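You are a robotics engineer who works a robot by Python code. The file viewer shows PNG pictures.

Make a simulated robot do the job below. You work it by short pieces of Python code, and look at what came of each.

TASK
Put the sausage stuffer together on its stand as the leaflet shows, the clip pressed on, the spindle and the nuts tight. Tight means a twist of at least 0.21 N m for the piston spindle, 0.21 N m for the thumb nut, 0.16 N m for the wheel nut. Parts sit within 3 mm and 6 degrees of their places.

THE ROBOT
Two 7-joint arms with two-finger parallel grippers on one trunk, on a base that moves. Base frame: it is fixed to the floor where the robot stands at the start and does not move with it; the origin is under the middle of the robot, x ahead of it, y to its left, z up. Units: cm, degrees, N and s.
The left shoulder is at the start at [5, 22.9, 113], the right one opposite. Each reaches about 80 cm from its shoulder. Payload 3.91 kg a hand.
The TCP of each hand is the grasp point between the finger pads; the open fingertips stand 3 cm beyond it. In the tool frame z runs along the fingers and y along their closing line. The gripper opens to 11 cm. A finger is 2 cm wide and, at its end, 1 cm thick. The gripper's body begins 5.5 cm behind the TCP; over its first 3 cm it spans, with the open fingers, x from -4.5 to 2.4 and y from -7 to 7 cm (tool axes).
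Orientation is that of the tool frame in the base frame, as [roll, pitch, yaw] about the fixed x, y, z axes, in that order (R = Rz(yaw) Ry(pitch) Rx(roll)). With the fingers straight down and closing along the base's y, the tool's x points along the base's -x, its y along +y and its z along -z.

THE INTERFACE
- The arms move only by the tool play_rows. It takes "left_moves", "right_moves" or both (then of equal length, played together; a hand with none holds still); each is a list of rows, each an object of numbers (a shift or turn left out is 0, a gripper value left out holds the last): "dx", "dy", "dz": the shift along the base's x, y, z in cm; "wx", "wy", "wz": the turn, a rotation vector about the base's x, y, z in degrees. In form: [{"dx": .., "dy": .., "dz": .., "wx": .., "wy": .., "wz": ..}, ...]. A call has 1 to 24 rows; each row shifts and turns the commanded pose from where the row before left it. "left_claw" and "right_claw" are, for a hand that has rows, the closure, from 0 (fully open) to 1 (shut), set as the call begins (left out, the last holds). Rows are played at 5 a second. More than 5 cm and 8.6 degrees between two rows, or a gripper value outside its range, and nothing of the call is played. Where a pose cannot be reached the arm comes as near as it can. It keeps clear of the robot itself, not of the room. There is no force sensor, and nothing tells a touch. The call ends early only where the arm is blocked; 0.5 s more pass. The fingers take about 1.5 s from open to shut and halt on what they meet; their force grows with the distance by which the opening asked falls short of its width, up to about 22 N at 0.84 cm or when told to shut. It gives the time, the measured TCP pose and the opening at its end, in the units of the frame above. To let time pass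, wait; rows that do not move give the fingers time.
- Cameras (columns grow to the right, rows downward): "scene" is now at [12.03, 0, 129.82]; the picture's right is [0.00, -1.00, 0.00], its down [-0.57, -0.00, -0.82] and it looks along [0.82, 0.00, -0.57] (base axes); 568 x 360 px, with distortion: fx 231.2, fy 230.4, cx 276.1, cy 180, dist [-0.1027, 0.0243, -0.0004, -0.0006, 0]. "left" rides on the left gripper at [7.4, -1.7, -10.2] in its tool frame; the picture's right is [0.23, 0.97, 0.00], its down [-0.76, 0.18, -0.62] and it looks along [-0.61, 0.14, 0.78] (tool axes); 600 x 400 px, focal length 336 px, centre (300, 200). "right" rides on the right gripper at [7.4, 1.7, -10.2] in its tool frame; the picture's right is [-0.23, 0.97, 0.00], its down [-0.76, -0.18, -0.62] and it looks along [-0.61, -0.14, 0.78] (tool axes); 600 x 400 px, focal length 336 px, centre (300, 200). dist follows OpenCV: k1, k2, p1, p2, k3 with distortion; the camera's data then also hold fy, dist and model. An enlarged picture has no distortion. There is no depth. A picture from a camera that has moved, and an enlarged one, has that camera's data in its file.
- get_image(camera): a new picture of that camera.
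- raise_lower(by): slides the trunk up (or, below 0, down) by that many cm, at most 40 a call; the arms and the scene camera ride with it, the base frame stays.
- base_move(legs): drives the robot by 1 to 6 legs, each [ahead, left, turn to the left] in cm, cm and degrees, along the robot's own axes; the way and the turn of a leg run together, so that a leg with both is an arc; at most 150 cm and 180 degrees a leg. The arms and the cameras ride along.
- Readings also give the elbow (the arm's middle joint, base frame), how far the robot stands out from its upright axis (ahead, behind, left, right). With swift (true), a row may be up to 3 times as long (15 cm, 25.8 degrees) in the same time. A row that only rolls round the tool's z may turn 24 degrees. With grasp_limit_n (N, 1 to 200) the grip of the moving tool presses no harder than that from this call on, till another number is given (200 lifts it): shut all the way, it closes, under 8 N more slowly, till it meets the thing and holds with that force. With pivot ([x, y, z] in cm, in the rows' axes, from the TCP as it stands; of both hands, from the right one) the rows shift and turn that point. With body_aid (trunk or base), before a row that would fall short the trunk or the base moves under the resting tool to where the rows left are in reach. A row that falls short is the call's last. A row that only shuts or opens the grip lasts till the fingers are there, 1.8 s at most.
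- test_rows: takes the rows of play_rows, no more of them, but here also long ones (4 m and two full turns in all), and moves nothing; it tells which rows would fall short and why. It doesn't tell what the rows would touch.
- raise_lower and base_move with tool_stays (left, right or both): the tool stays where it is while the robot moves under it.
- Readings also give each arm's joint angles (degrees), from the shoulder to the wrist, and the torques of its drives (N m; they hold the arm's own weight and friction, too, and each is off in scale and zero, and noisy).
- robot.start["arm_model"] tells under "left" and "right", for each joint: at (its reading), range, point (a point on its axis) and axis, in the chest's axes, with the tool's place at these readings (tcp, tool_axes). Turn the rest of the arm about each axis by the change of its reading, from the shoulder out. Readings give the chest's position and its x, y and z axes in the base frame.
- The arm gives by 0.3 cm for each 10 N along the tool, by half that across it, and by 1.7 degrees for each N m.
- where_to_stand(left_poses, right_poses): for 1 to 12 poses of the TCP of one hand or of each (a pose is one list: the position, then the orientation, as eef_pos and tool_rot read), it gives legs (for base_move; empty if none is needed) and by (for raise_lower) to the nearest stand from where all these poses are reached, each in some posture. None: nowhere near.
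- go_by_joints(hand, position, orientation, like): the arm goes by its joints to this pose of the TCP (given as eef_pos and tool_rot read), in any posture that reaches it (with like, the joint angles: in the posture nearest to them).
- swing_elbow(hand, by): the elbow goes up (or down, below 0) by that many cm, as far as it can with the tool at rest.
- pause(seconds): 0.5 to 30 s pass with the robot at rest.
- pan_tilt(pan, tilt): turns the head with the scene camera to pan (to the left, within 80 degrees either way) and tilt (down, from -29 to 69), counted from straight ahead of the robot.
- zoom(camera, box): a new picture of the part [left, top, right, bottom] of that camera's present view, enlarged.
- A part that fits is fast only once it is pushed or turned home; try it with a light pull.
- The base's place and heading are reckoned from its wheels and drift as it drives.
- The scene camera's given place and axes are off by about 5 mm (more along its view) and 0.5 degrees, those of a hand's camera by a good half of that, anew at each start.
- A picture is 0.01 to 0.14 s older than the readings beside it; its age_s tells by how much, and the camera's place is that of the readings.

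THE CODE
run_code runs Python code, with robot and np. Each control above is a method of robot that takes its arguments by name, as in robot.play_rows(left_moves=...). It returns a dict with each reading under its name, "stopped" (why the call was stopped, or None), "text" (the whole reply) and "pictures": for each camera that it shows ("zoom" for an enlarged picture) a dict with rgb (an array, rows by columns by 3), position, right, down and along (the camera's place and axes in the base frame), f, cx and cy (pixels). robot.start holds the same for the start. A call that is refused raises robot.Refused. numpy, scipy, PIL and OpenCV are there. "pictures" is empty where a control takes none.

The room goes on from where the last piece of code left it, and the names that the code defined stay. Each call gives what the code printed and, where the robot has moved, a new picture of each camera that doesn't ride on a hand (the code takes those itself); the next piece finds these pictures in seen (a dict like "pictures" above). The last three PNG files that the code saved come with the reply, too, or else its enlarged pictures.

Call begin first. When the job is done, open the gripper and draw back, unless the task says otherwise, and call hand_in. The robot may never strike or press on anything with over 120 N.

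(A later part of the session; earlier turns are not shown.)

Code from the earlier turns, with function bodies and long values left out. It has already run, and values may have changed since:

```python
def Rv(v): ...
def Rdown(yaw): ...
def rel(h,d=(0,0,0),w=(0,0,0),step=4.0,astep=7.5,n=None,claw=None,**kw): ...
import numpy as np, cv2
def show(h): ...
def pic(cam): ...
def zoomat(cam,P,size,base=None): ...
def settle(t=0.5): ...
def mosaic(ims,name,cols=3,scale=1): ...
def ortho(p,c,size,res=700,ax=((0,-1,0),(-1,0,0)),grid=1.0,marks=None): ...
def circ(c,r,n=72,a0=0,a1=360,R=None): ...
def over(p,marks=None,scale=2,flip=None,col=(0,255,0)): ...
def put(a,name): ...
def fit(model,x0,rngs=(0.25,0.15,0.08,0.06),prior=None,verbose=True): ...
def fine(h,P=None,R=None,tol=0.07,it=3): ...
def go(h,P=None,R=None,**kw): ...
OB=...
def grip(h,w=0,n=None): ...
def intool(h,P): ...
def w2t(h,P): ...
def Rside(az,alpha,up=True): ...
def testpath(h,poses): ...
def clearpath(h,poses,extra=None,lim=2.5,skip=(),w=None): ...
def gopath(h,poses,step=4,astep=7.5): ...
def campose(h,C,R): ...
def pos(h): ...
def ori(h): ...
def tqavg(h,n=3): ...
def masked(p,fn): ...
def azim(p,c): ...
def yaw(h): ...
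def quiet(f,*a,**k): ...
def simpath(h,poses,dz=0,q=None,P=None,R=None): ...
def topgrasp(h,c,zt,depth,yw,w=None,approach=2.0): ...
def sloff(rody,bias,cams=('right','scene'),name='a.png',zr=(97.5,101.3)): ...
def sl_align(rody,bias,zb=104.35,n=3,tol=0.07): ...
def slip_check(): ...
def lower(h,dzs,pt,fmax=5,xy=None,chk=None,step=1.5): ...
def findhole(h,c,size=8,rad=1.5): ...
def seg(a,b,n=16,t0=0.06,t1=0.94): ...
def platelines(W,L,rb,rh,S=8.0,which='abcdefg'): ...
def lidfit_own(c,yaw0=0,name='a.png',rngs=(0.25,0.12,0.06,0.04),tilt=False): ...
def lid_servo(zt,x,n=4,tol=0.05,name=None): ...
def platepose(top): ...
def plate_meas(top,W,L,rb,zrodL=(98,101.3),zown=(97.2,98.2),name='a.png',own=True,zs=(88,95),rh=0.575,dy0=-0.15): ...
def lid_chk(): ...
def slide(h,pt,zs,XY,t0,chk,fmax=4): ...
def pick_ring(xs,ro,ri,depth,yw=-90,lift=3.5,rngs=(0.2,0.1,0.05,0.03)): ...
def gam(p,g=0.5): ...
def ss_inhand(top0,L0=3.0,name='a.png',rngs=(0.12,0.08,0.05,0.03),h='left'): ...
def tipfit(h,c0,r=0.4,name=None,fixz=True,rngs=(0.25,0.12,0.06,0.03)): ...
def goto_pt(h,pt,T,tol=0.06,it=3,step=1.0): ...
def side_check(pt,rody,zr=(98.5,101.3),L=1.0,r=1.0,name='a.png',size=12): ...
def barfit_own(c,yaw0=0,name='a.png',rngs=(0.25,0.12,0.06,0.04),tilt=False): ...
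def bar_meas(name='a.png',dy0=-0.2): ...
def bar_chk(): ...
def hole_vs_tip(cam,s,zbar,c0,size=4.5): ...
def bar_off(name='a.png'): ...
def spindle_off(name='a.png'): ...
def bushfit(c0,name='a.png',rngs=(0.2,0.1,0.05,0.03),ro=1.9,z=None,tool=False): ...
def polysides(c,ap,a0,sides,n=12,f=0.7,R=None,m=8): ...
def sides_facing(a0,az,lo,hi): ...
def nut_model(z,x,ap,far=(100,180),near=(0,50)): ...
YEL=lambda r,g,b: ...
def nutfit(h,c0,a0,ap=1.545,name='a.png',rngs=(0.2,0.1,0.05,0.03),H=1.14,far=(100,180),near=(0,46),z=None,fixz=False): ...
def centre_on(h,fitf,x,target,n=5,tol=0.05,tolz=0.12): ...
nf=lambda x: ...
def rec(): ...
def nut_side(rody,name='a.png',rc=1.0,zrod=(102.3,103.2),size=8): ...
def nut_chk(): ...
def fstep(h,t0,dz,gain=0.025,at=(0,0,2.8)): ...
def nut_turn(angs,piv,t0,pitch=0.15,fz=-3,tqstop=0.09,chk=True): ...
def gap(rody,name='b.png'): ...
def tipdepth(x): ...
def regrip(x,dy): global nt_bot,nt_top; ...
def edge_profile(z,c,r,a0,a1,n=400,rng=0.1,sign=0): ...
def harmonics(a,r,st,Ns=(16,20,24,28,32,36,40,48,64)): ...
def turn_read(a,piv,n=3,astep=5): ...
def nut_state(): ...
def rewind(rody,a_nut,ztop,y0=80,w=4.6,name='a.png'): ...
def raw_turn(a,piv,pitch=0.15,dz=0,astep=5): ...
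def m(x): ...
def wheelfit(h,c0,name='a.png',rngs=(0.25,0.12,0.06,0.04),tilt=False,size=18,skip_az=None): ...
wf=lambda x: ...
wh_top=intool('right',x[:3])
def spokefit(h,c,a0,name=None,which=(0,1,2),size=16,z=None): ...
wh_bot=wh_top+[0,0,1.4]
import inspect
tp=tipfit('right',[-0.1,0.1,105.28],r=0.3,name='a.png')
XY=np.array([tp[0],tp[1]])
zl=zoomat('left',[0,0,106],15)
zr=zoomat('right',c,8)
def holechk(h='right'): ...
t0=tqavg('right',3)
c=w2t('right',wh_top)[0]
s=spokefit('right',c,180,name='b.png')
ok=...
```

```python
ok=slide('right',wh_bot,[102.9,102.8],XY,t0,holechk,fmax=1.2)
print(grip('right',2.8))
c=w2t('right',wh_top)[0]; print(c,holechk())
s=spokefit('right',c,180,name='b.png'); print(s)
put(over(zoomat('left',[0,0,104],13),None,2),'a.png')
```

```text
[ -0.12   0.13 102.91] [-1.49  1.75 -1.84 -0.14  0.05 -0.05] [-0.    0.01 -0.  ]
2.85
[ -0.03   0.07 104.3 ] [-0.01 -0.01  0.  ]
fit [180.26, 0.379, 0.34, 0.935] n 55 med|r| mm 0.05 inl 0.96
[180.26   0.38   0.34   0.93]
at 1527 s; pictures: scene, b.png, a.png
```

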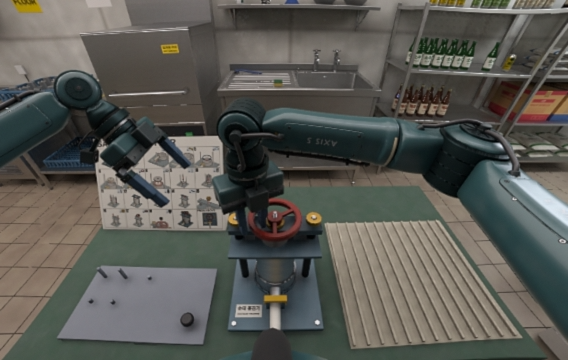

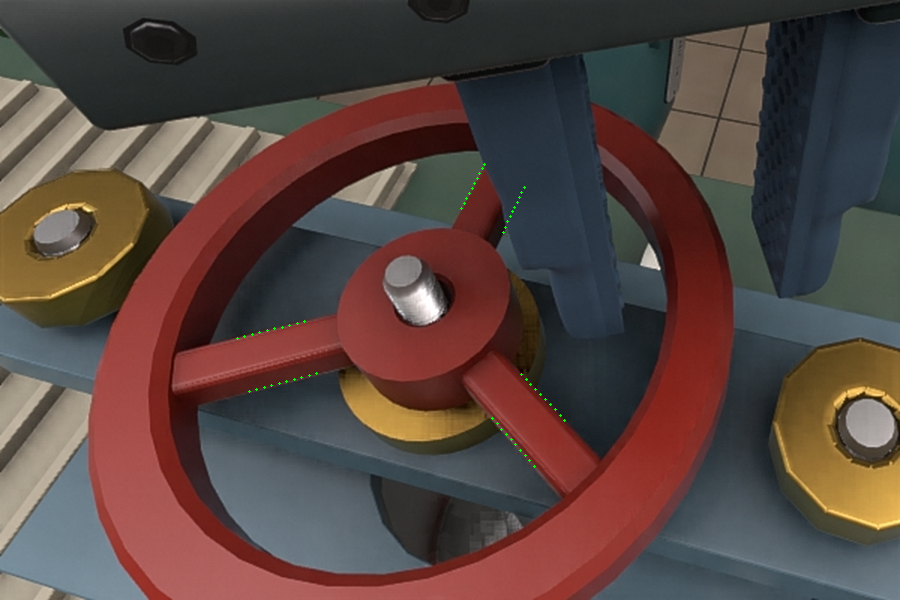

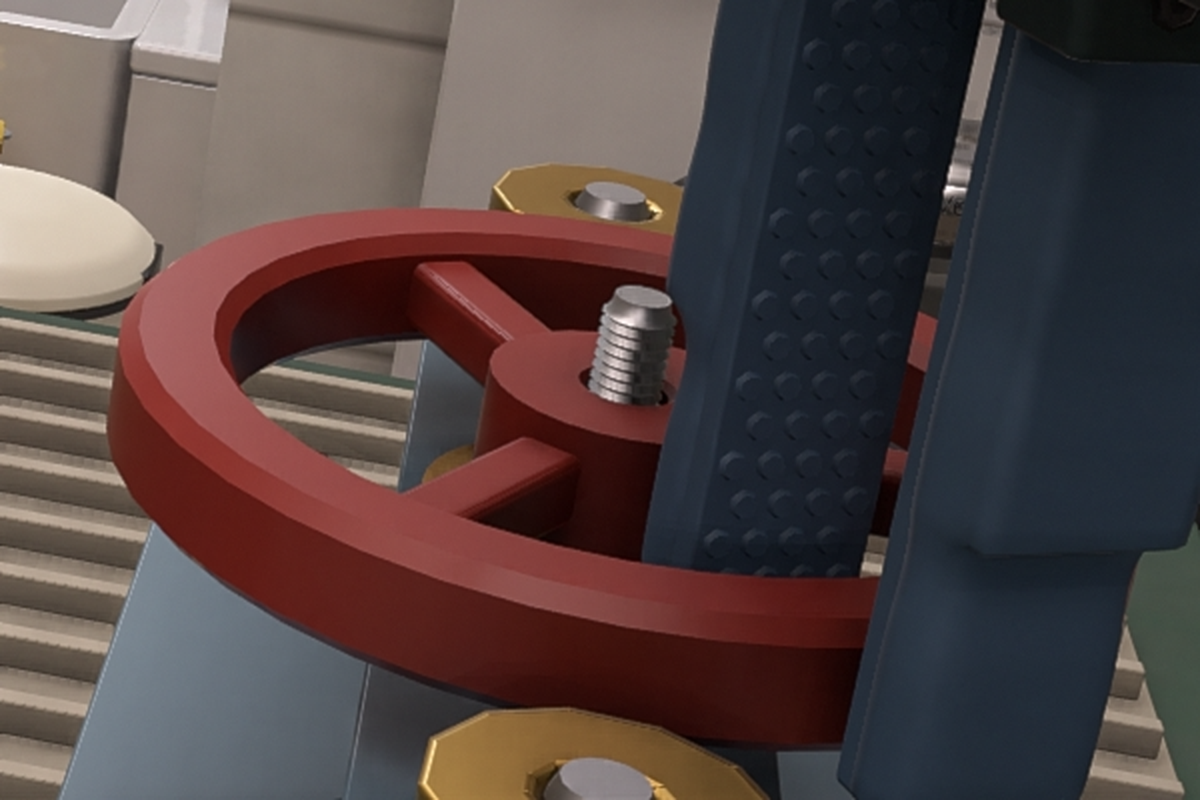

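```python
rel('right',[0,0,6],step=1.5); settle(); show('right')
print(OB)
```

```text
right P [ -2.33   4.46 112.17] rot(vs down) [  -0.27   -0.02 -152.64] w 2.85 j [ 96.    6.9 -81.8  88.1 -84.1  99.2  54.7] tq [13.99  0.92  6.78 -2.03 -0.2   0.01 -0.09] elbow [ -8.58 -24.57 126.32] chest [-44.11   0.05 122.53]
{'table': ('box', [-22, -60, 70], [40, 62, 80.05]), 'plate': ('box', [-14, -11, 80], [7, 11, 81.3]), 'rodL': ('cyl', 0, 8, 0.47, 81, 103.9), 'rodR': ('cyl', 0, -8, 0.47, 81, 103.9), 'fork': ('box', [-9.4, -2.2, 81], [-6.2, 2.2, 85.0]), 'cup': ('cyl', 0, 0, 5.22, 81.2, 85.65), 'tray': ('box', [-17.3, 16, 80], [2, 50.2, 80.85]), 'knob': ('cyl', np.float64(-12.540040443007252), np.float64(20.287282720035133), 1.6, 81, np.float64(83.27203045332863)), 'leaflet': ('box', [15.5, 15.5, 80], [35, 59, 110]), 'peg': ('cyl', -8.8, 40.95, 0.4, 81, 82.5), 'nozzle': ('box', [-17.6, -1.25, 81.3], [-7.4, 1.25, 84.45]), 'flange': ('box', [-8.05, -1.8, 81.3], [-7.4, 1.8, 85.0]), 'clip': ('box', [-9.45, -2.62, 83.7], [-8.0, 2.62, 85.9]), 'mat': ('box', [-17.6, -56.5, 80], [18.5, -16.5, 81.2]), 'pistonin': ('cyl', 0, 0, 4.3, 84, 86.8), 'stud': ('cyl', 0, 0, 0.5, 86, 87.9), 'spindle': ('cyl', 0, 0, 0.8, 89, 105.4), 'cylinder': ('cyl', 0, 0, 4.72, 85, 96.95), 'peg2': ('cyl', -1.8, 41.1, 0.45, 81, 87), 'slR': ('cyl', 0, -8, 1.05, 81, 97), 'peg3': ('cyl', -1.8, 47.1, 0.45, 81, 87), 'slL': ('cyl', 0, 8, 1.05, 81, 97), 'lid': ('box', [-5.35, -9.7, 96.8], [5.35, 9.7, 97.65]), 'ssR': ('cyl', 0, -8, 1.05, 97, 100.7), 'peg4': ('cyl', -8.75, 47.2, 0.45, 81, 82.6), 'ssL': ('cyl', 0, 8, 1.05, 97, 100.7), 'bar': ('box', [-2.06, -9.7, 100.6], [2.06, 9.7, 102.15]), 'bushin': ('cyl', 0, 0, 1.9, 102, 102.95), 'nutR': ('cyl', 0, -8, 1.6, 102, 103.95), 'nutL': ('cyl', 0, 8, 1.6, 102, 103.95)}
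at 1529 s; pictures: scene
```

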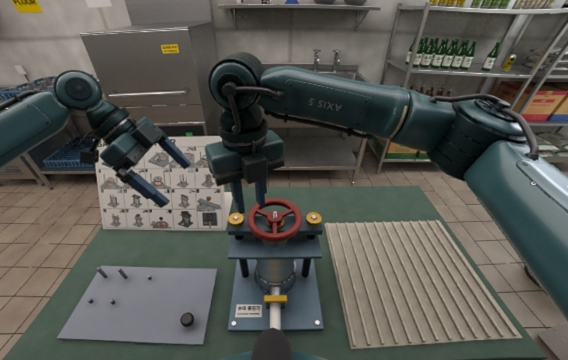

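```python
OB['wheel']=('cyl',0,0,5.55,102.9,104.35)
Rk=Rv([12,0,0])@Rdown(-90); Pk=campose('right',[-4.8,5,123],Rk); print(Pk)
print(clearpath('right',[(Pk,Rk)]), testpath('right',[(Pk,Rk)]))
gopath('right',[(Pk,Rk)])
zf=zoomat('right',[-1.2,-0.5,89],8); put(over(gam(zf),[circ([-0.1,0.05,89.05],1.44,24),circ([-0.1,0.05,86.8],4.11,60)],2),'a.png')
put(pic('right')['rgb'],'b.png')
```

```text
[ -6.5   -0.12 111.48]
{} every row is in reach
at 1531 s; pictures: scene, a.png, b.png
```

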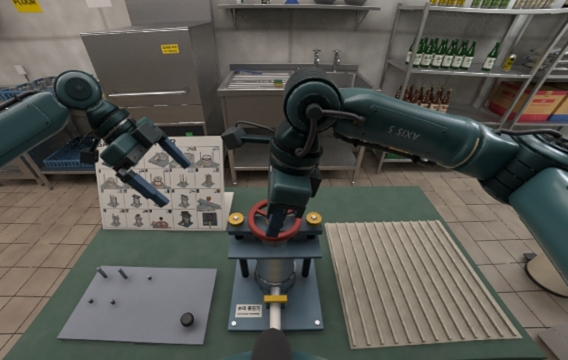

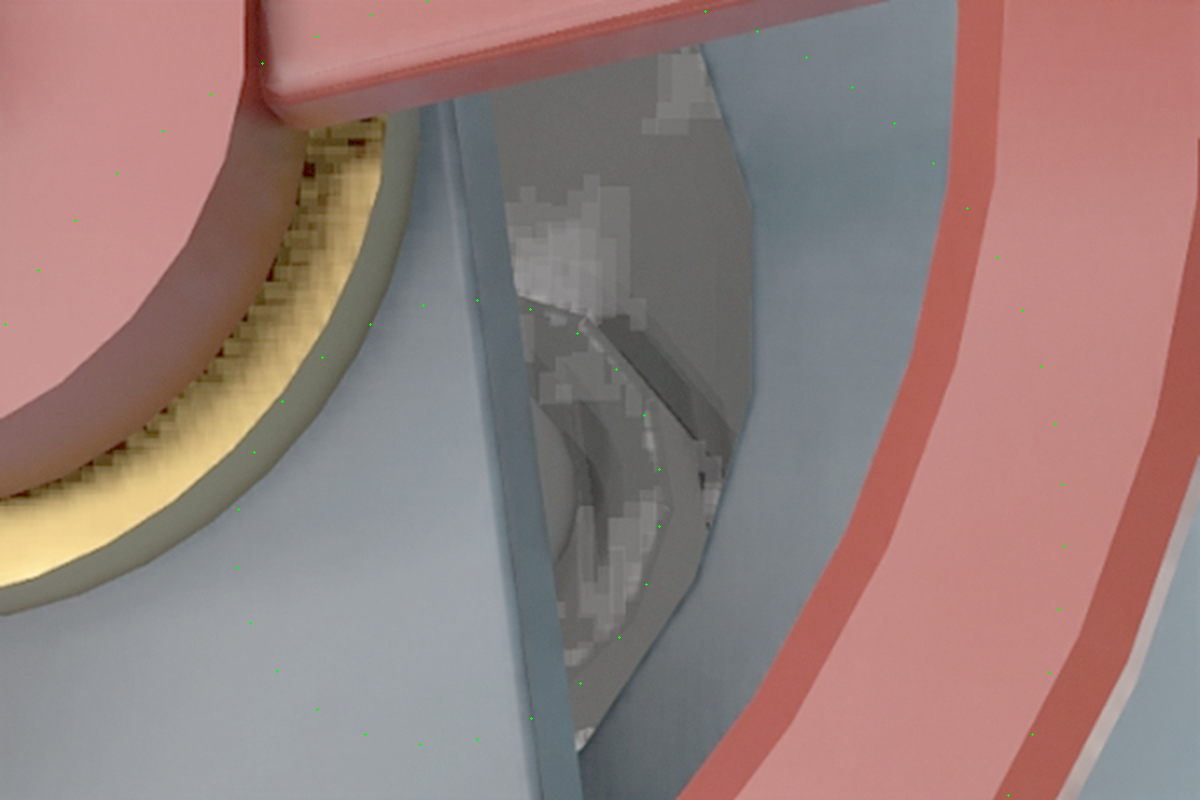

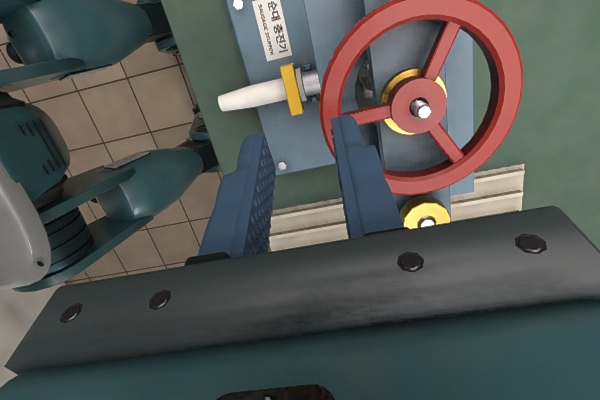

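```python
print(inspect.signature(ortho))
ref={}
ref['foot']=zoomat('right',[-1.3,-0.3,89],5); ref['Pk']=pos('right'),ori('right')
Rk2=Rv([8,0,0])@Rdown(-90); Pk2=campose('right',[-3.2,9.5,123],Rk2); print(Pk2,clearpath('right',[(Pk2,Rk2)]))
gopath('right',[(Pk2,Rk2)])
zd=zoomat('right',[-2.2,-3.2,86.8],7); ref['disc']=zd; ref['Pk2']=pos('right'),ori('right')
put(over(gam(zd),[circ([-0.1,0.05,89.05],1.44,24),circ([-0.1,0.05,86.8],4.11,60)],2),'a.png')
put(over(gam(ref['foot']),None,2),'b.png')
```

```text
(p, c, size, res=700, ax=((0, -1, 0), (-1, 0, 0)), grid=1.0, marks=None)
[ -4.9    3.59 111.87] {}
at 1533 s; pictures: scene, a.png, b.png
```

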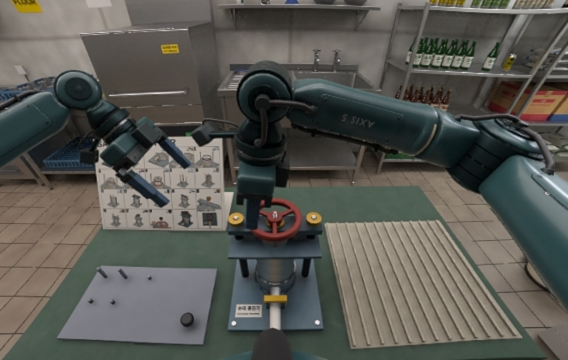

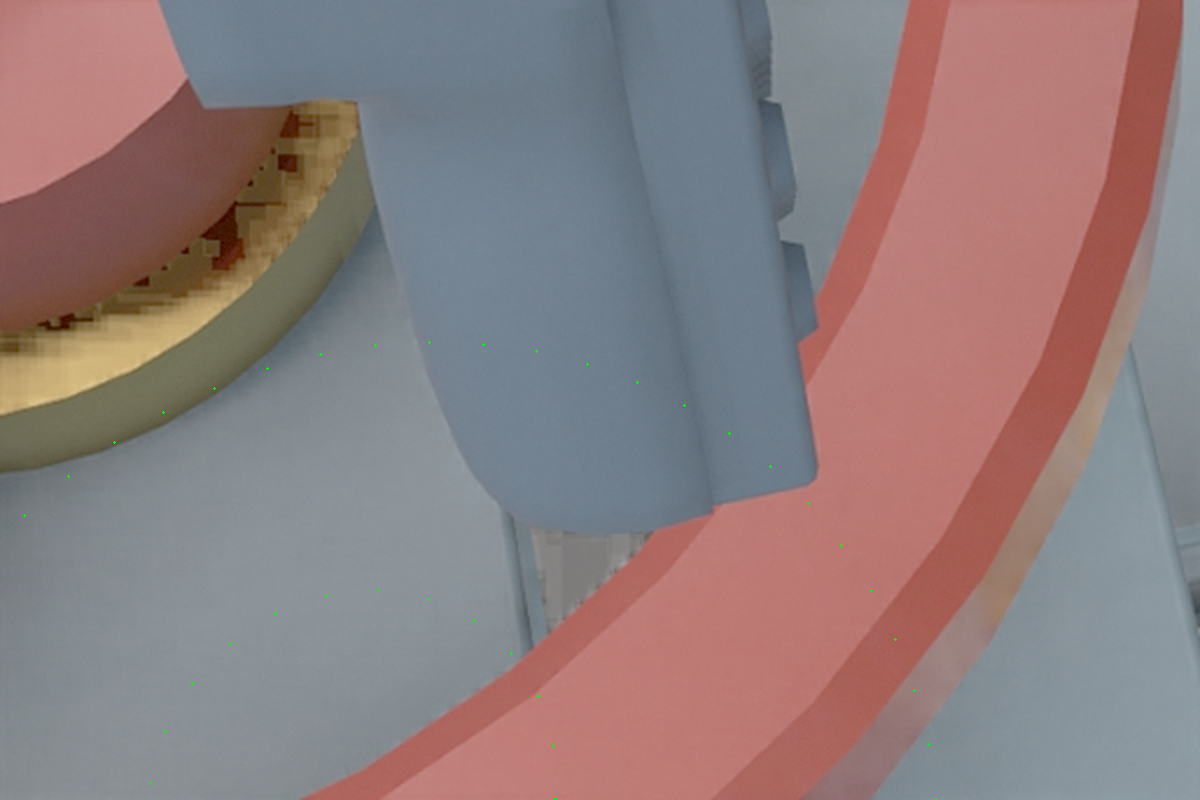

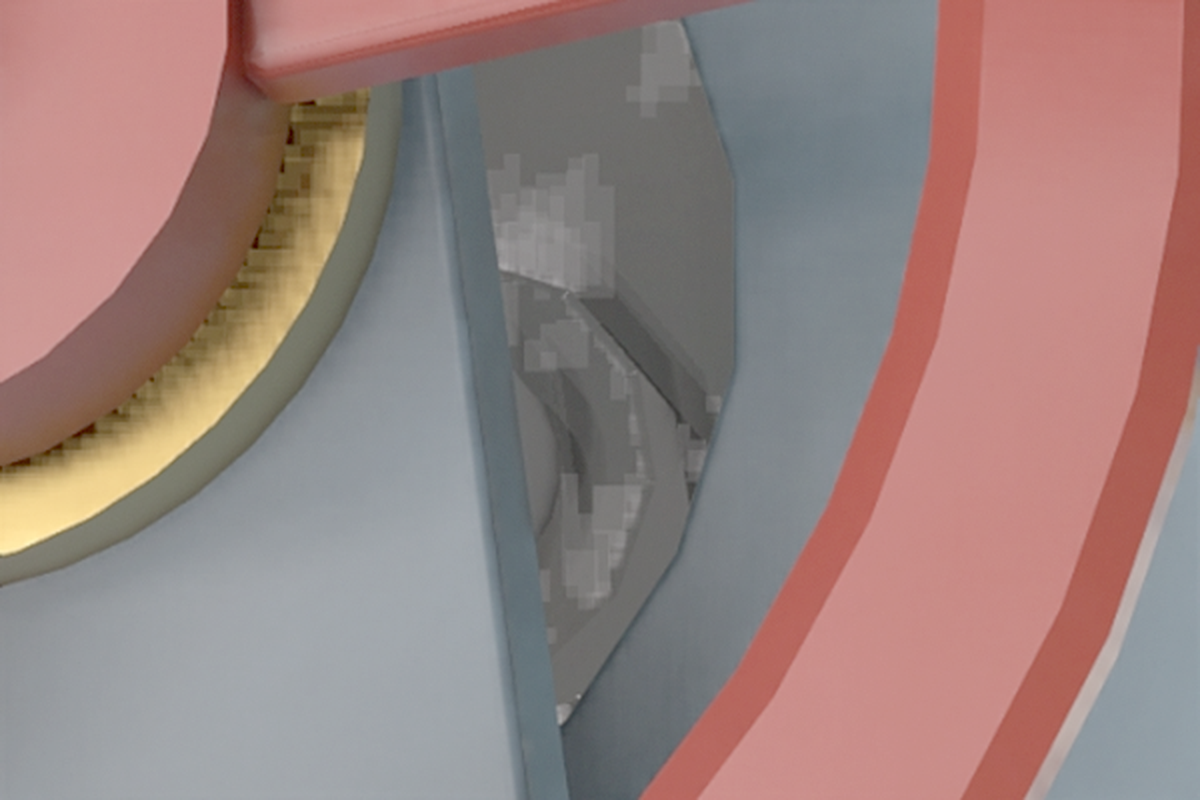

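```python
grip('right',9)
zd=zoomat('right',[-2.2,-3.2,86.8],7); ref['disc']=zd; ref['Pk2']=pos('right'),ori('right')
put(over(gam(zd),[circ([-0.1,0.05,89.05],1.44,24),circ([-0.1,0.05,86.8],4.11,60)],2),'a.png')
put(ortho(gam(ref['foot']),[-0.1,0.05,89.05],4),'b.png')
```

```text
at 1534 s; pictures: scene, a.png, b.png
```

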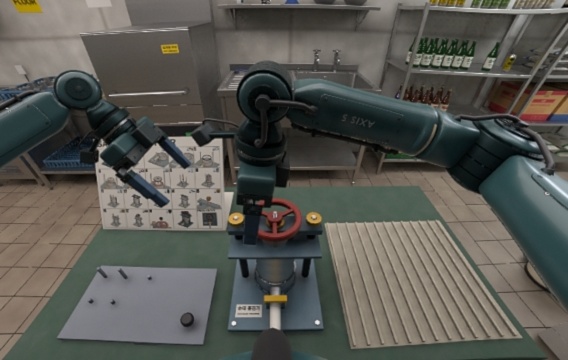

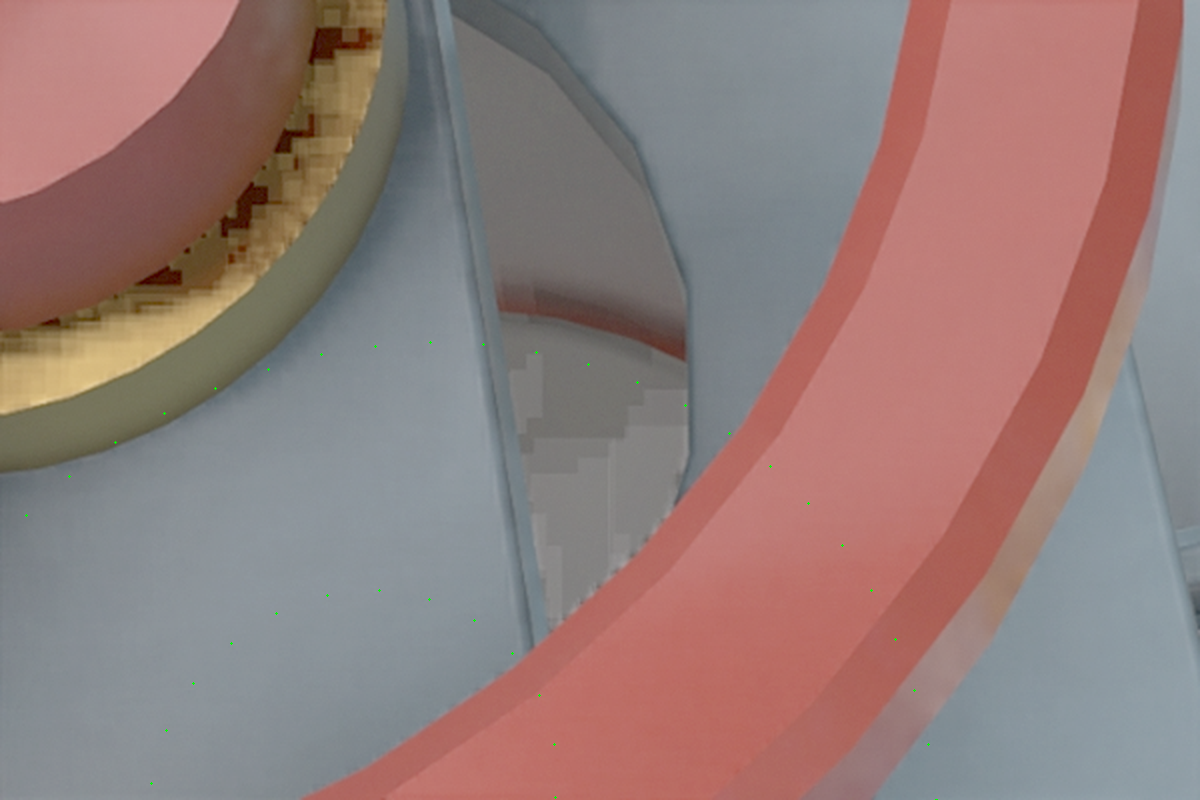

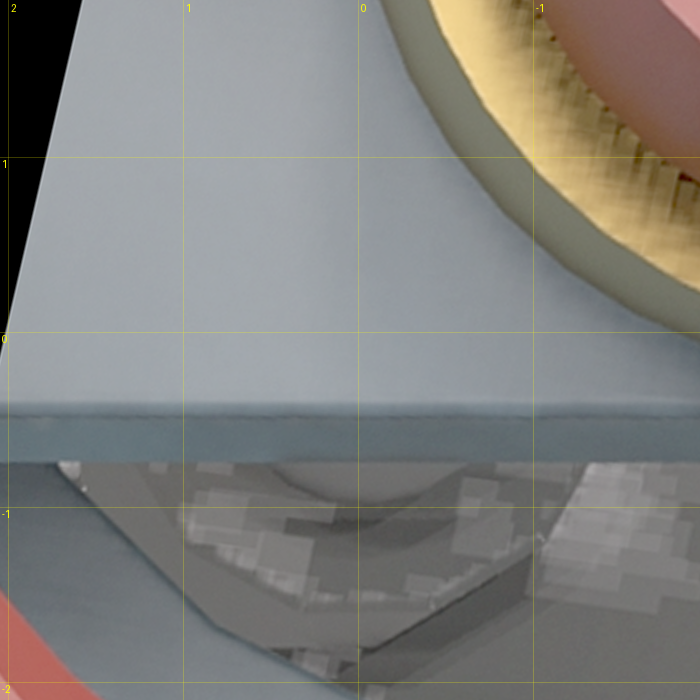

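```python
from PIL import Image
def discphase(zd,name=None):
    c=np.array([-0.1,0.05,86.8]); g=masked(zd,lambda r,g,b:((r-g)/(r+g+10))/0.15)
    out=[]
    for zz in (g,gam(zd)):
        a,r,st=edge_profile(zz,c,4.33,227,247,n=200,rng=0.15)
        out.append((a,r,st)); print(harmonics(a,r,st,Ns=(32,40,48)), 'r',np.median(r).round(3))
    if name: put(ortho(gam(zd),[-2.4,-3.5,86.8],2.2,res=900),name)
    return out
o=discphase(ref['disc'],'a.png')
for a,r,st in o: print(((r-np.polyval(np.polyfit(a,r,2),a))[::5]*100).round(1))
```

```text
{32: (0.009, 10.6), 40: (0.0056, 2.3), 48: (0.005, 4.3)} r 4.4
{32: (0.0118, 6.5), 40: (0.0066, 8.2), 48: (0.0014, 2.7)} r 4.412
[-3.2 -4.9 -6.7 -8.2 -3.8 -5.   9.8  8.6  7.2  5.9  4.7  3.7  2.9  2.1  1.3  0.7  0.4 -0.  -0.3 -0.7 -1.2 -1.7 -2.2 -2.6 -2.6 -2.8 -2.9 -3.  -3.
 -2.8 -2.5 -1.8 -1.  -0.3  0.4  1.1  1.6  1.9  2.6  3.3]
[-5.6 -4.5 -2.5  2.5 -8.4 -9.5  8.2  7.5  6.6  5.6  4.6  3.8  3.   2.4  1.8  1.3  0.8  0.4 -0.1 -0.5 -1.  -1.4 -1.9 -2.2 -2.5 -2.6 -2.9 -2.9 -2.8
 -2.5 -2.1 -1.6 -1.1 -0.5  0.2  0.9  1.4  1.8  2.4  3.1]
at 1534 s; pictures: a.png
```

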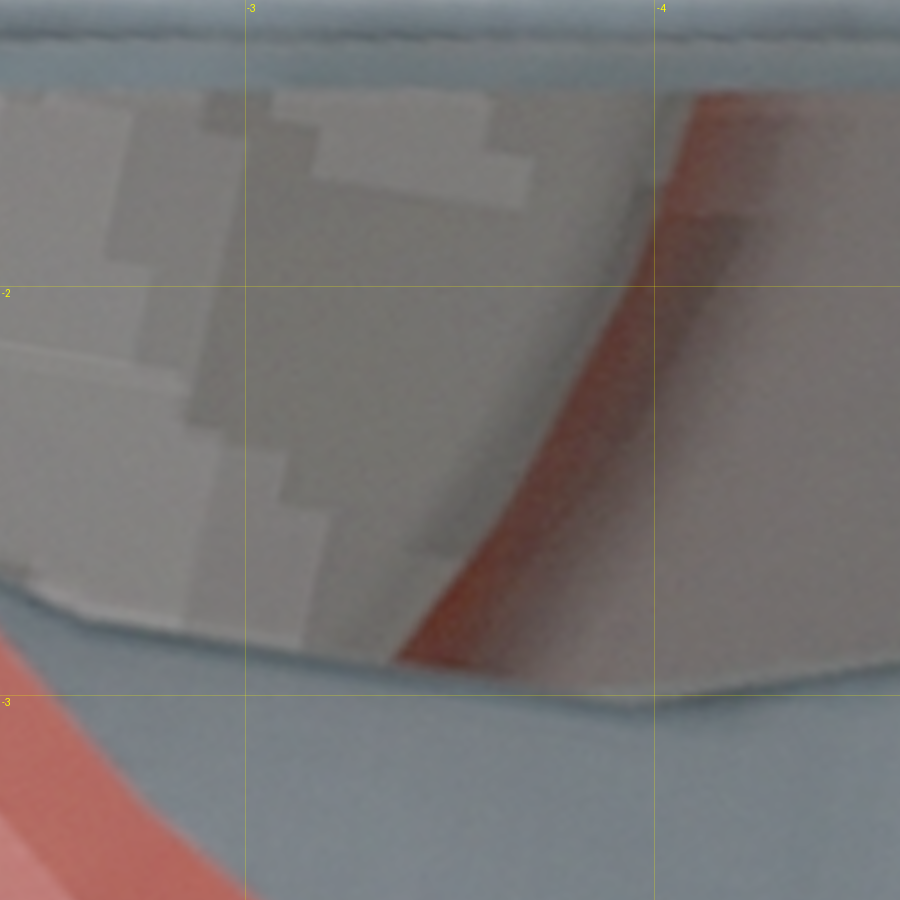

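```python
def discphase(zd,name=None):
    c=np.array([-0.1,0.05,86.8]); g=masked(zd,lambda r,g,b:((r-g)/(r+g+10))/0.15)
    a,r,st=edge_profile(g,c,4.42,232.5,250,n=140,rng=0.1)
    best=[]
    for ph in np.arange(0,9,0.25):
        d=np.abs((a-ph+4.5)%9-4.5); m=4.3*np.cos(np.radians(4.5))/np.cos(np.radians(4.5-d))
        res=r-m; res=res-np.polyval(np.polyfit(a,res,1),a); best.append((res.std(),ph))
    best.sort(); print('disc vertex phase',best[:3],best[-1])
    if name: put(ortho(gam(zd),[-2.4,-3.5,86.8],2.2,res=900),name)
discphase(ref['disc'])
grip('right',11)
Ro=Rside(74,86); Po=campose('right',[-10,-28,115.5],Ro)
path=[((-3,0,113),Rdown(-90)),((-3,-22,112),Rdown(-90)),(Po,Ro)]
print(Po,clearpath('right',path)); simpath('right',path)
```

```text
disc vertex phase [(np.float64(0.002526151774315047), np.float64(2.0)), (np.float64(0.0026200583512780737), np.float64(2.25)), (np.float64(0.002629441967389613), np.float64(1.75))] (np.float64(0.007533131535223749), np.float64(6.75))
[ -8.97 -18.25 107.41] {}
  q [ 95.  14. -79.  96. -84. 102.  -8.] err 0.00 margin 13 elbow [ -9. -29. 126.] {}
  q [ 91.  53. -76. 113. -83. 104. -29.] err 0.00 margin 11 elbow [-19. -46. 124.] {}
  q [  47.   86.  -76.  125.    5.   35. -122.] err 0.00 margin 19 elbow [-36. -54. 120.] {}
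at 1535 s; pictures: scene
```

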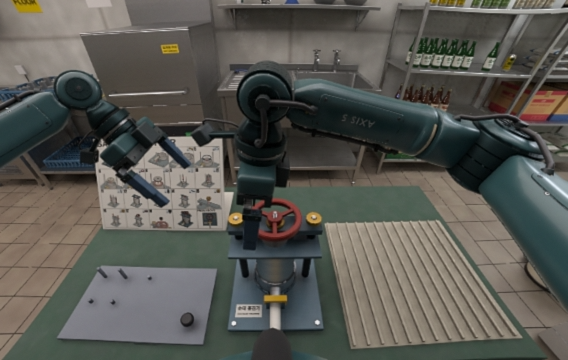

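```python
gopath('right',path[:2]); gopath('right',path[2:]); show('right')
put(over(zoomat('right',[0,0,104],14),None,2),'a.png')
z=robot.zoom(camera='scene',box=[150,185,240,235])['pictures']['zoom']; Image.fromarray(z['rgb']).resize((1136,720),Image.LANCZOS).save('b.png')
show('left')
```

```text
right P [ -8.72 -18.76 107.  ] rot(vs down) [ 77.44  58.36 -83.07] w 11.0 j [  45.    85.9  -74.5  123.5    5.1   36.9 -122.8] tq [ 6.67  7.31  6.08  0.43  0.28  0.54 -0.08] elbow [-36.32 -53.63 120.41] chest [-44.12   0.13 122.96]
left P [  3.16  21.05 112.65] rot(vs down) [-27.24 -25.92 -89.79] w 11.0 j [ 80.5  56.3 -66.9  95.4 113.2 -85.3 -52.3] tq [12.4   0.68  5.71  0.38  0.44  0.41  0.04] elbow [-20.22  47.74 120.48] chest [-44.12   0.13 122.96]
at 1542 s; pictures: scene, a.png, b.png
```

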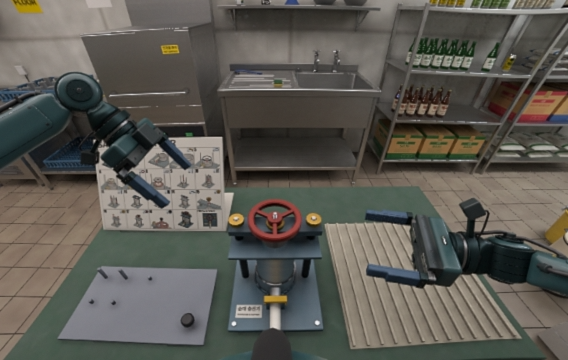

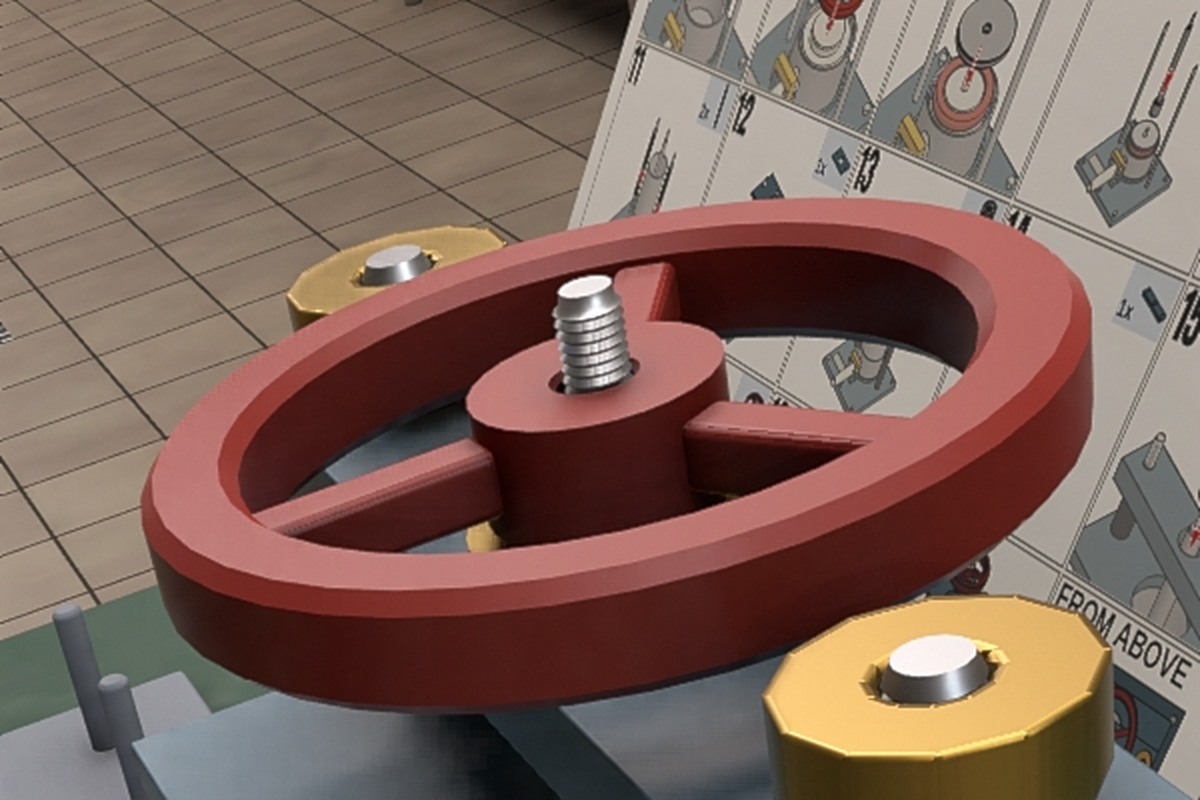

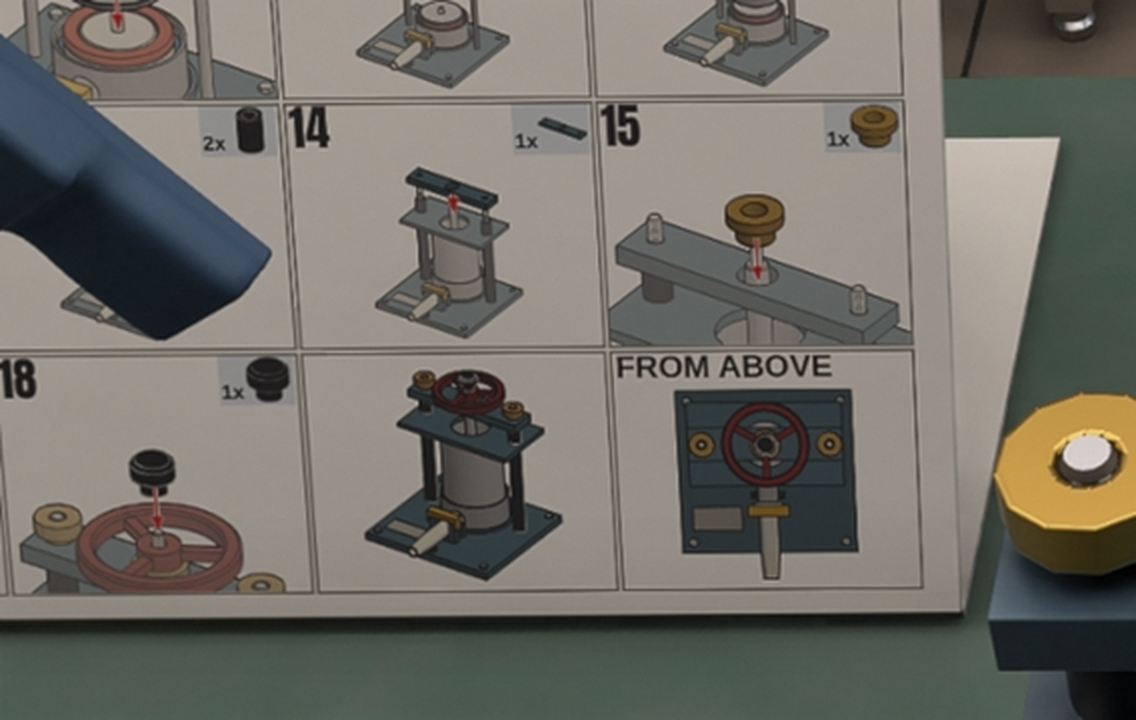

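```python
kn=np.array([-12.54,20.29,83.27])
Rg=Rdown(-90)
path=[((-8,24,112),Rg),((kn[0],kn[1]+0.5,100),Rg),((kn[0],kn[1],89.5),Rg)]
print(clearpath('left',path,w=5.5)); simpath('left',path+[((kn[0],kn[1],85.0),Rg)]); print(testpath('left',path))
```

```text
{}
  q [  90.   61.  -73.  124.  100. -104.  -26.] err 0.00 margin 11 elbow [-22.  49. 123.] {}
  q [ 75.  61. -83. 135.  81. -91. -16.] err 0.00 margin 9 elbow [-23.  49. 119.] {}
  q [ 63.  57. -92. 128.  63. -80. -16.] err 0.00 margin 16 elbow [-23.  48. 115.] {}
  q [ 59.  55. -95. 123.  58. -75. -17.] err 0.00 margin 21 elbow [-22.  47. 113.] {}
every row is in reach
at 1542 s; pictures: scene
```

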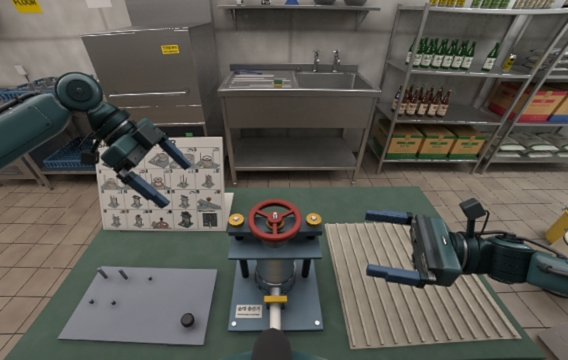

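```python
grip('left',5.5); gopath('left',path); show('left')
zk=zoomat('left',kn-[0,0,0.6],7); put(over(gam(zk),[circ(kn,1.5,24)],2),'a.png')
put(ortho(gam(zk),kn,4.5,res=900),'b.png')
```

```text
left P [-12.63  20.37  89.46] rot(vs down) [ -0.42   0.42 -90.1 ] w 5.56 j [ 62.9  57.4 -91.9 127.7  63.5 -80.  -17.1] tq [8.57 1.53 4.2  2.37 0.04 0.04 0.06] elbow [-22.65  47.97 114.8 ] chest [-44.15   0.09 123.09]
at 1547 s; pictures: scene, a.png, b.png
```

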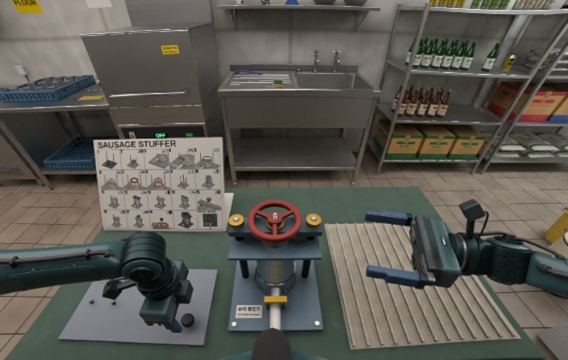

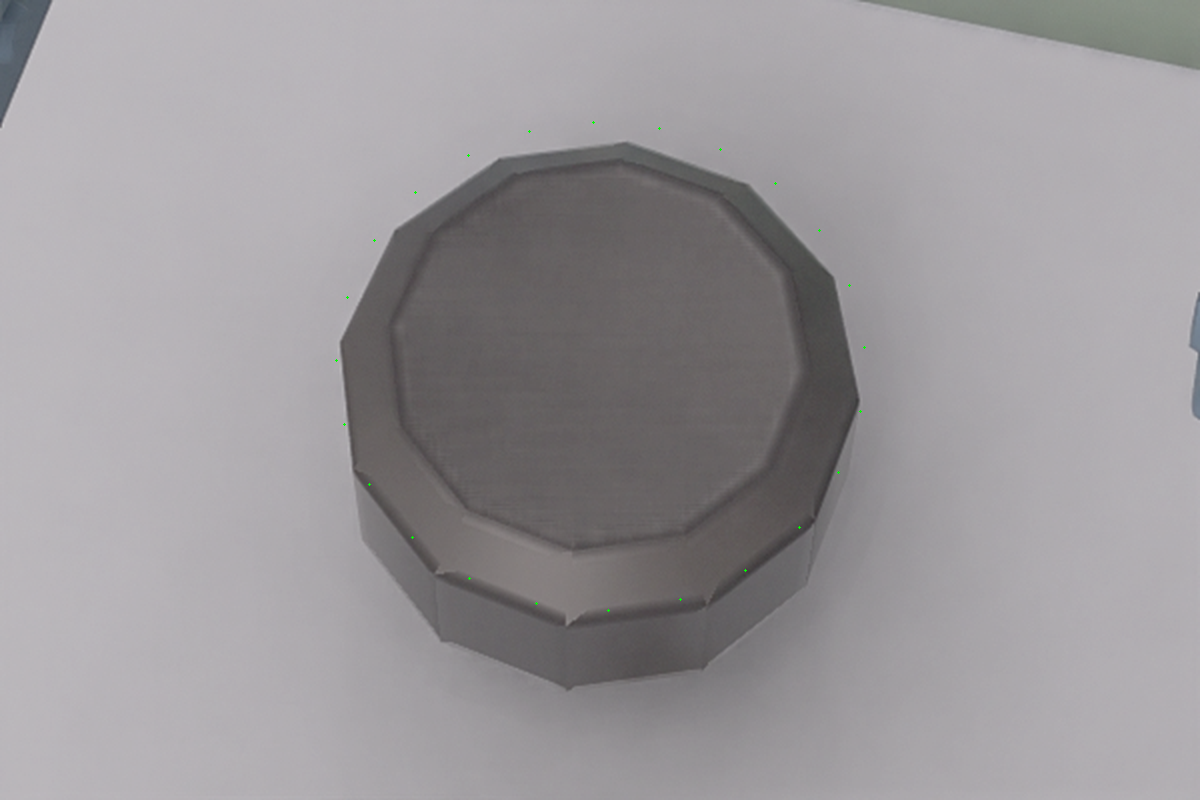

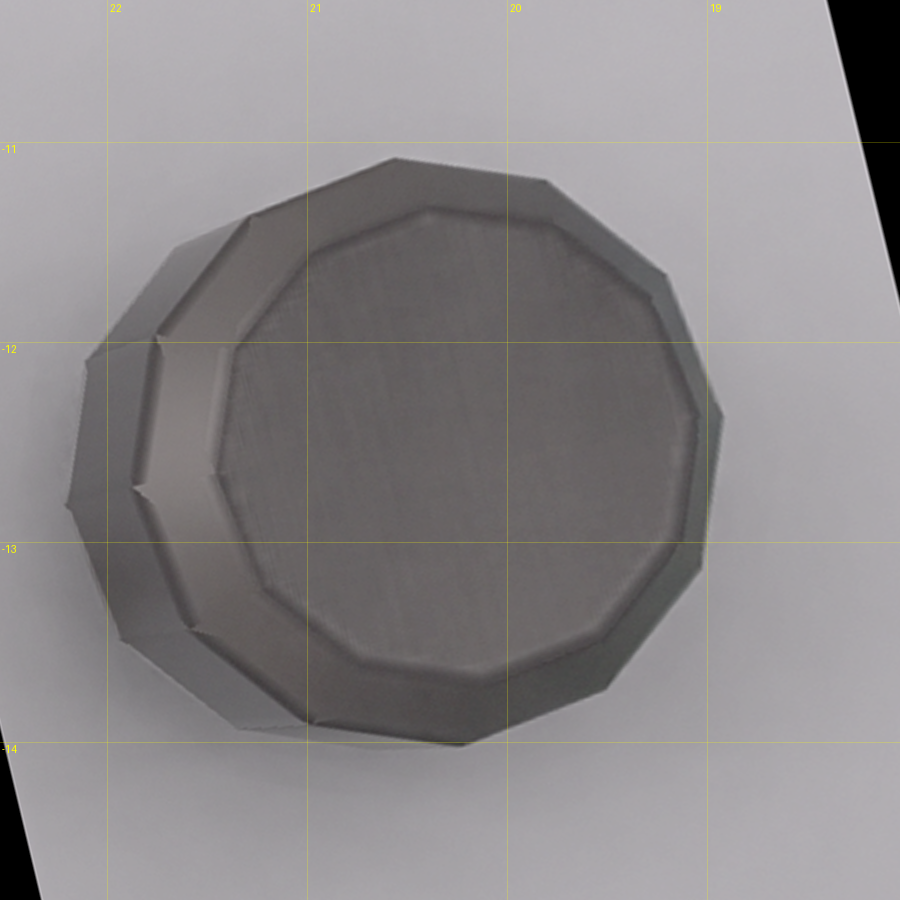

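```python
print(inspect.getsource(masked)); 
def knobfit(h,c0,a0,name='a.png',rngs=(0.15,0.08,0.05,0.03),far=(100,180),near=(0,46),z=None,fixz=False,H=1.2,ch=0.3,freeH=False):
    z=z or zoomat(h,np.array(c0)-[0,0,0.5],7); g=masked(z,lambda r,g,b:np.log(np.maximum(np.maximum(r,g),b)/12+1)/3); a=azim(z,c0[:2])
    fs=sides_facing(a0,a,*far); ns=sides_facing(a0,a,*near)
    m=lambda x:[(g,s,1) for s in polysides(x[:3]-[0,0,ch],1.449,x[3],fs)]+[(g,s,1) for s in polysides(x[:3]-[0,0,x[4]],1.449,x[3],ns)]
    x=fit(m,np.r_[c0,a0,H],rngs=rngs,prior=[9,9,0.002 if fixz else 1,99,1 if freeH else 0.02])
    if name: mosaic([over(gam(z),[k[1] for k in m(x)]+polysides(x[:3],1.159,x[3],range(12)),1.4),over(g,None,1.4)],name,2)
    return x
x=knobfit('left',[-12.52,20.25,83.27],21.5,freeH=True)
```

```text
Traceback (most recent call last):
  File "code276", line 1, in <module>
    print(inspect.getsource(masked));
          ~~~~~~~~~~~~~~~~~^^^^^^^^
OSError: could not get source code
at 1547 s; pictures: none, as the robot has not moved
```

```python
def knobfit(h,c0,a0,name='a.png',rngs=(0.15,0.08,0.05,0.03),far=(100,180),near=(0,46),z=None,fixz=False,H=1.2,ch=0.3,freeH=False):
    z=z or zoomat(h,np.array(c0)-[0,0,0.5],7); g=masked(z,lambda r,g,b:np.log(np.maximum(np.maximum(r,g),b)/12.+1)/3); a=azim(z,c0[:2])
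    fs=sides_facing(a0,a,*far); ns=sides_facing(a0,a,*near)
    m=lambda x:[(g,s,1) for s in polysides(x[:3]-[0,0,ch],1.449,x[3],fs)]+[(g,s,1) for s in polysides(x[:3]-[0,0,x[4]],1.449,x[3],ns)]
    x=fit(m,np.r_[c0,a0,H],rngs=rngs,prior=[9,9,0.002 if fixz else 1,99,1 if freeH else 0.02])
    if name: mosaic([over(gam(z),[k[1] for k in m(x)]+polysides(x[:3],1.159,x[3],range(12)),1.4),over(g,None,1.4)],name,2)
    return x
x=knobfit('left',[-12.52,20.25,83.27],21.5,freeH=True)
```

```text
fit [-12.524, 20.278, 83.323, 21.667, 1.266] n 69 med|r| mm 0.01 inl 1.00
at 1547 s; pictures: a.png
```

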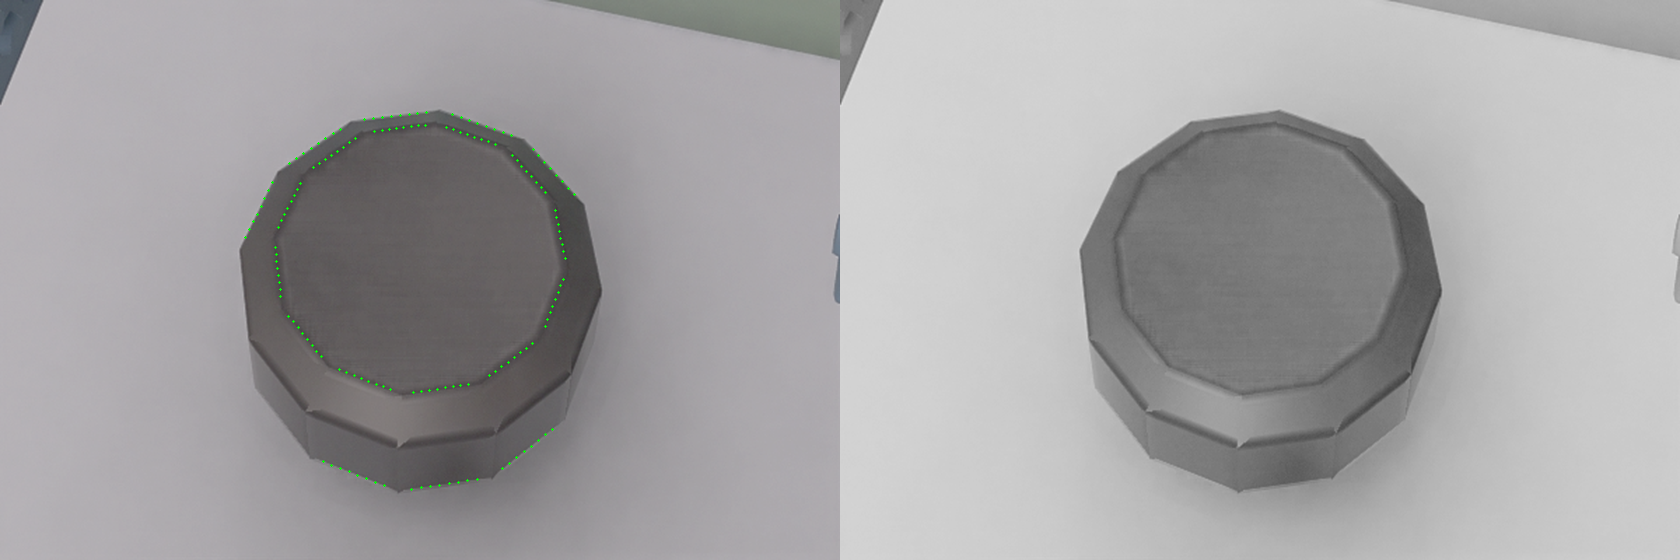

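```python
kf=lambda x,name=None,**kw: quiet(knobfit,'left',x[:3],x[3],name=name,H=1.26,**kw)
Rg=Rdown(x[3]-120)
P=x[:3]-Rg@np.array([0.09,-0.01,4.0]); go('left',P,Rg); fine('left',P,Rg); x=kf(x); print(x,intool('left',x[:3]))
P=x[:3]-Rg@np.array([0.09,-0.01,1.5]); go('left',P,Rg,step=1.0); settle(); x=kf(x,'a.png',far=(110,180)); print(x,intool('left',x[:3]),yaw('left'))
show('left')
```

```text
[-12.78  20.73  84.32  22.88   1.26] [ 0.36 -0.34  3.07]
[-12.77  20.69  84.15  22.27   1.26] [0.17 0.02 1.61] -98.425374880736
left P [-12.81  20.53  85.76] rot(vs down) [ -0.31  -0.12 -98.43] w 5.56 j [ 59.4  56.2 -94.9 124.2  58.2 -75.3 -25.4] tq [8.95 2.02 3.98 2.5  0.01 0.07 0.06] elbow [-22.52  47.64 113.24] chest [-44.15   0.09 123.09]
at 1553 s; pictures: scene, a.png
```

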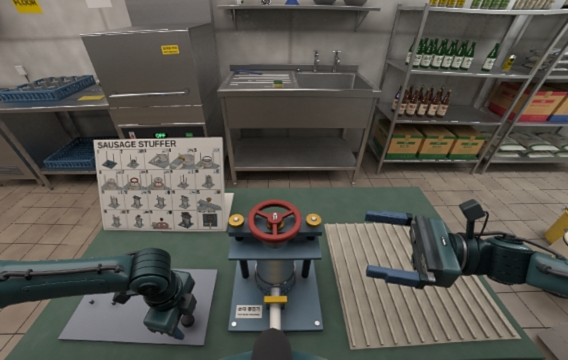

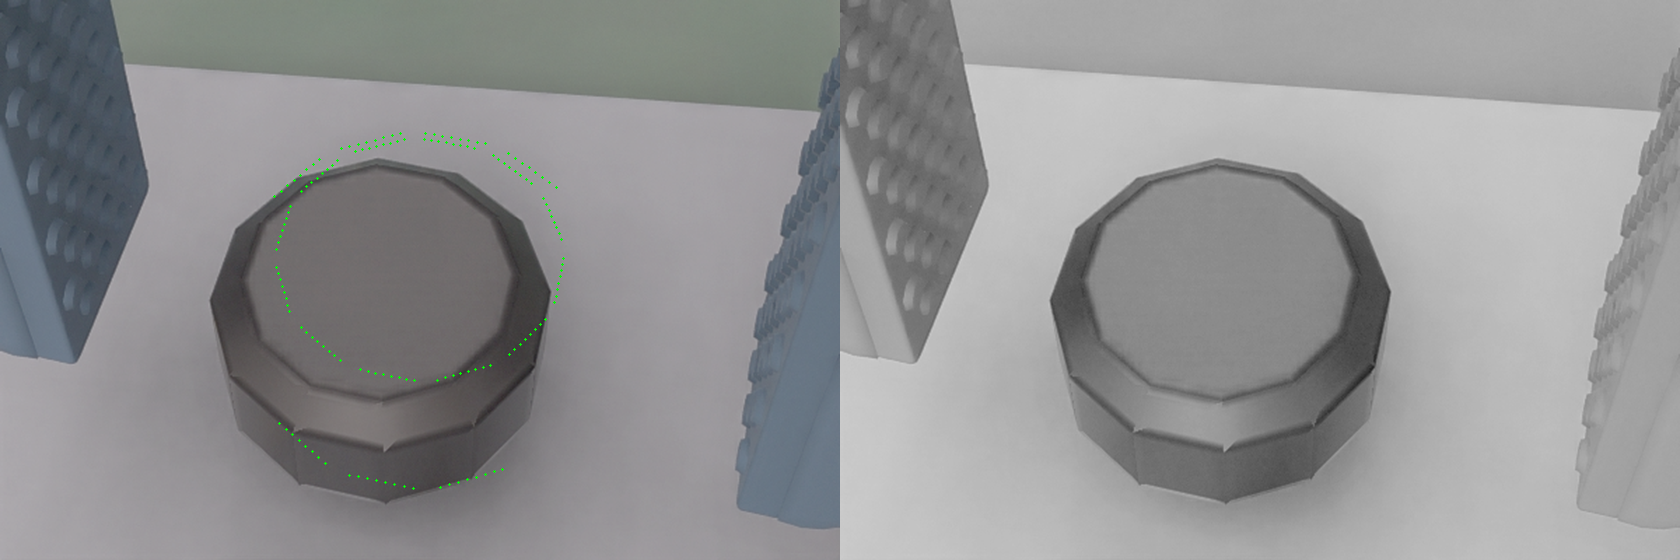

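```python
x=knobfit('left',[-12.52,20.28,83.3],21.67,H=1.26,fixz=True,far=(110,180)); print(intool('left',x[:3]))
```

```text
fit [-12.402, 20.397, 83.3, 21.792, 1.285] n 69 med|r| mm 0.01 inl 1.00
[-0.06  0.43  2.46]
at 1553 s; pictures: a.png
```

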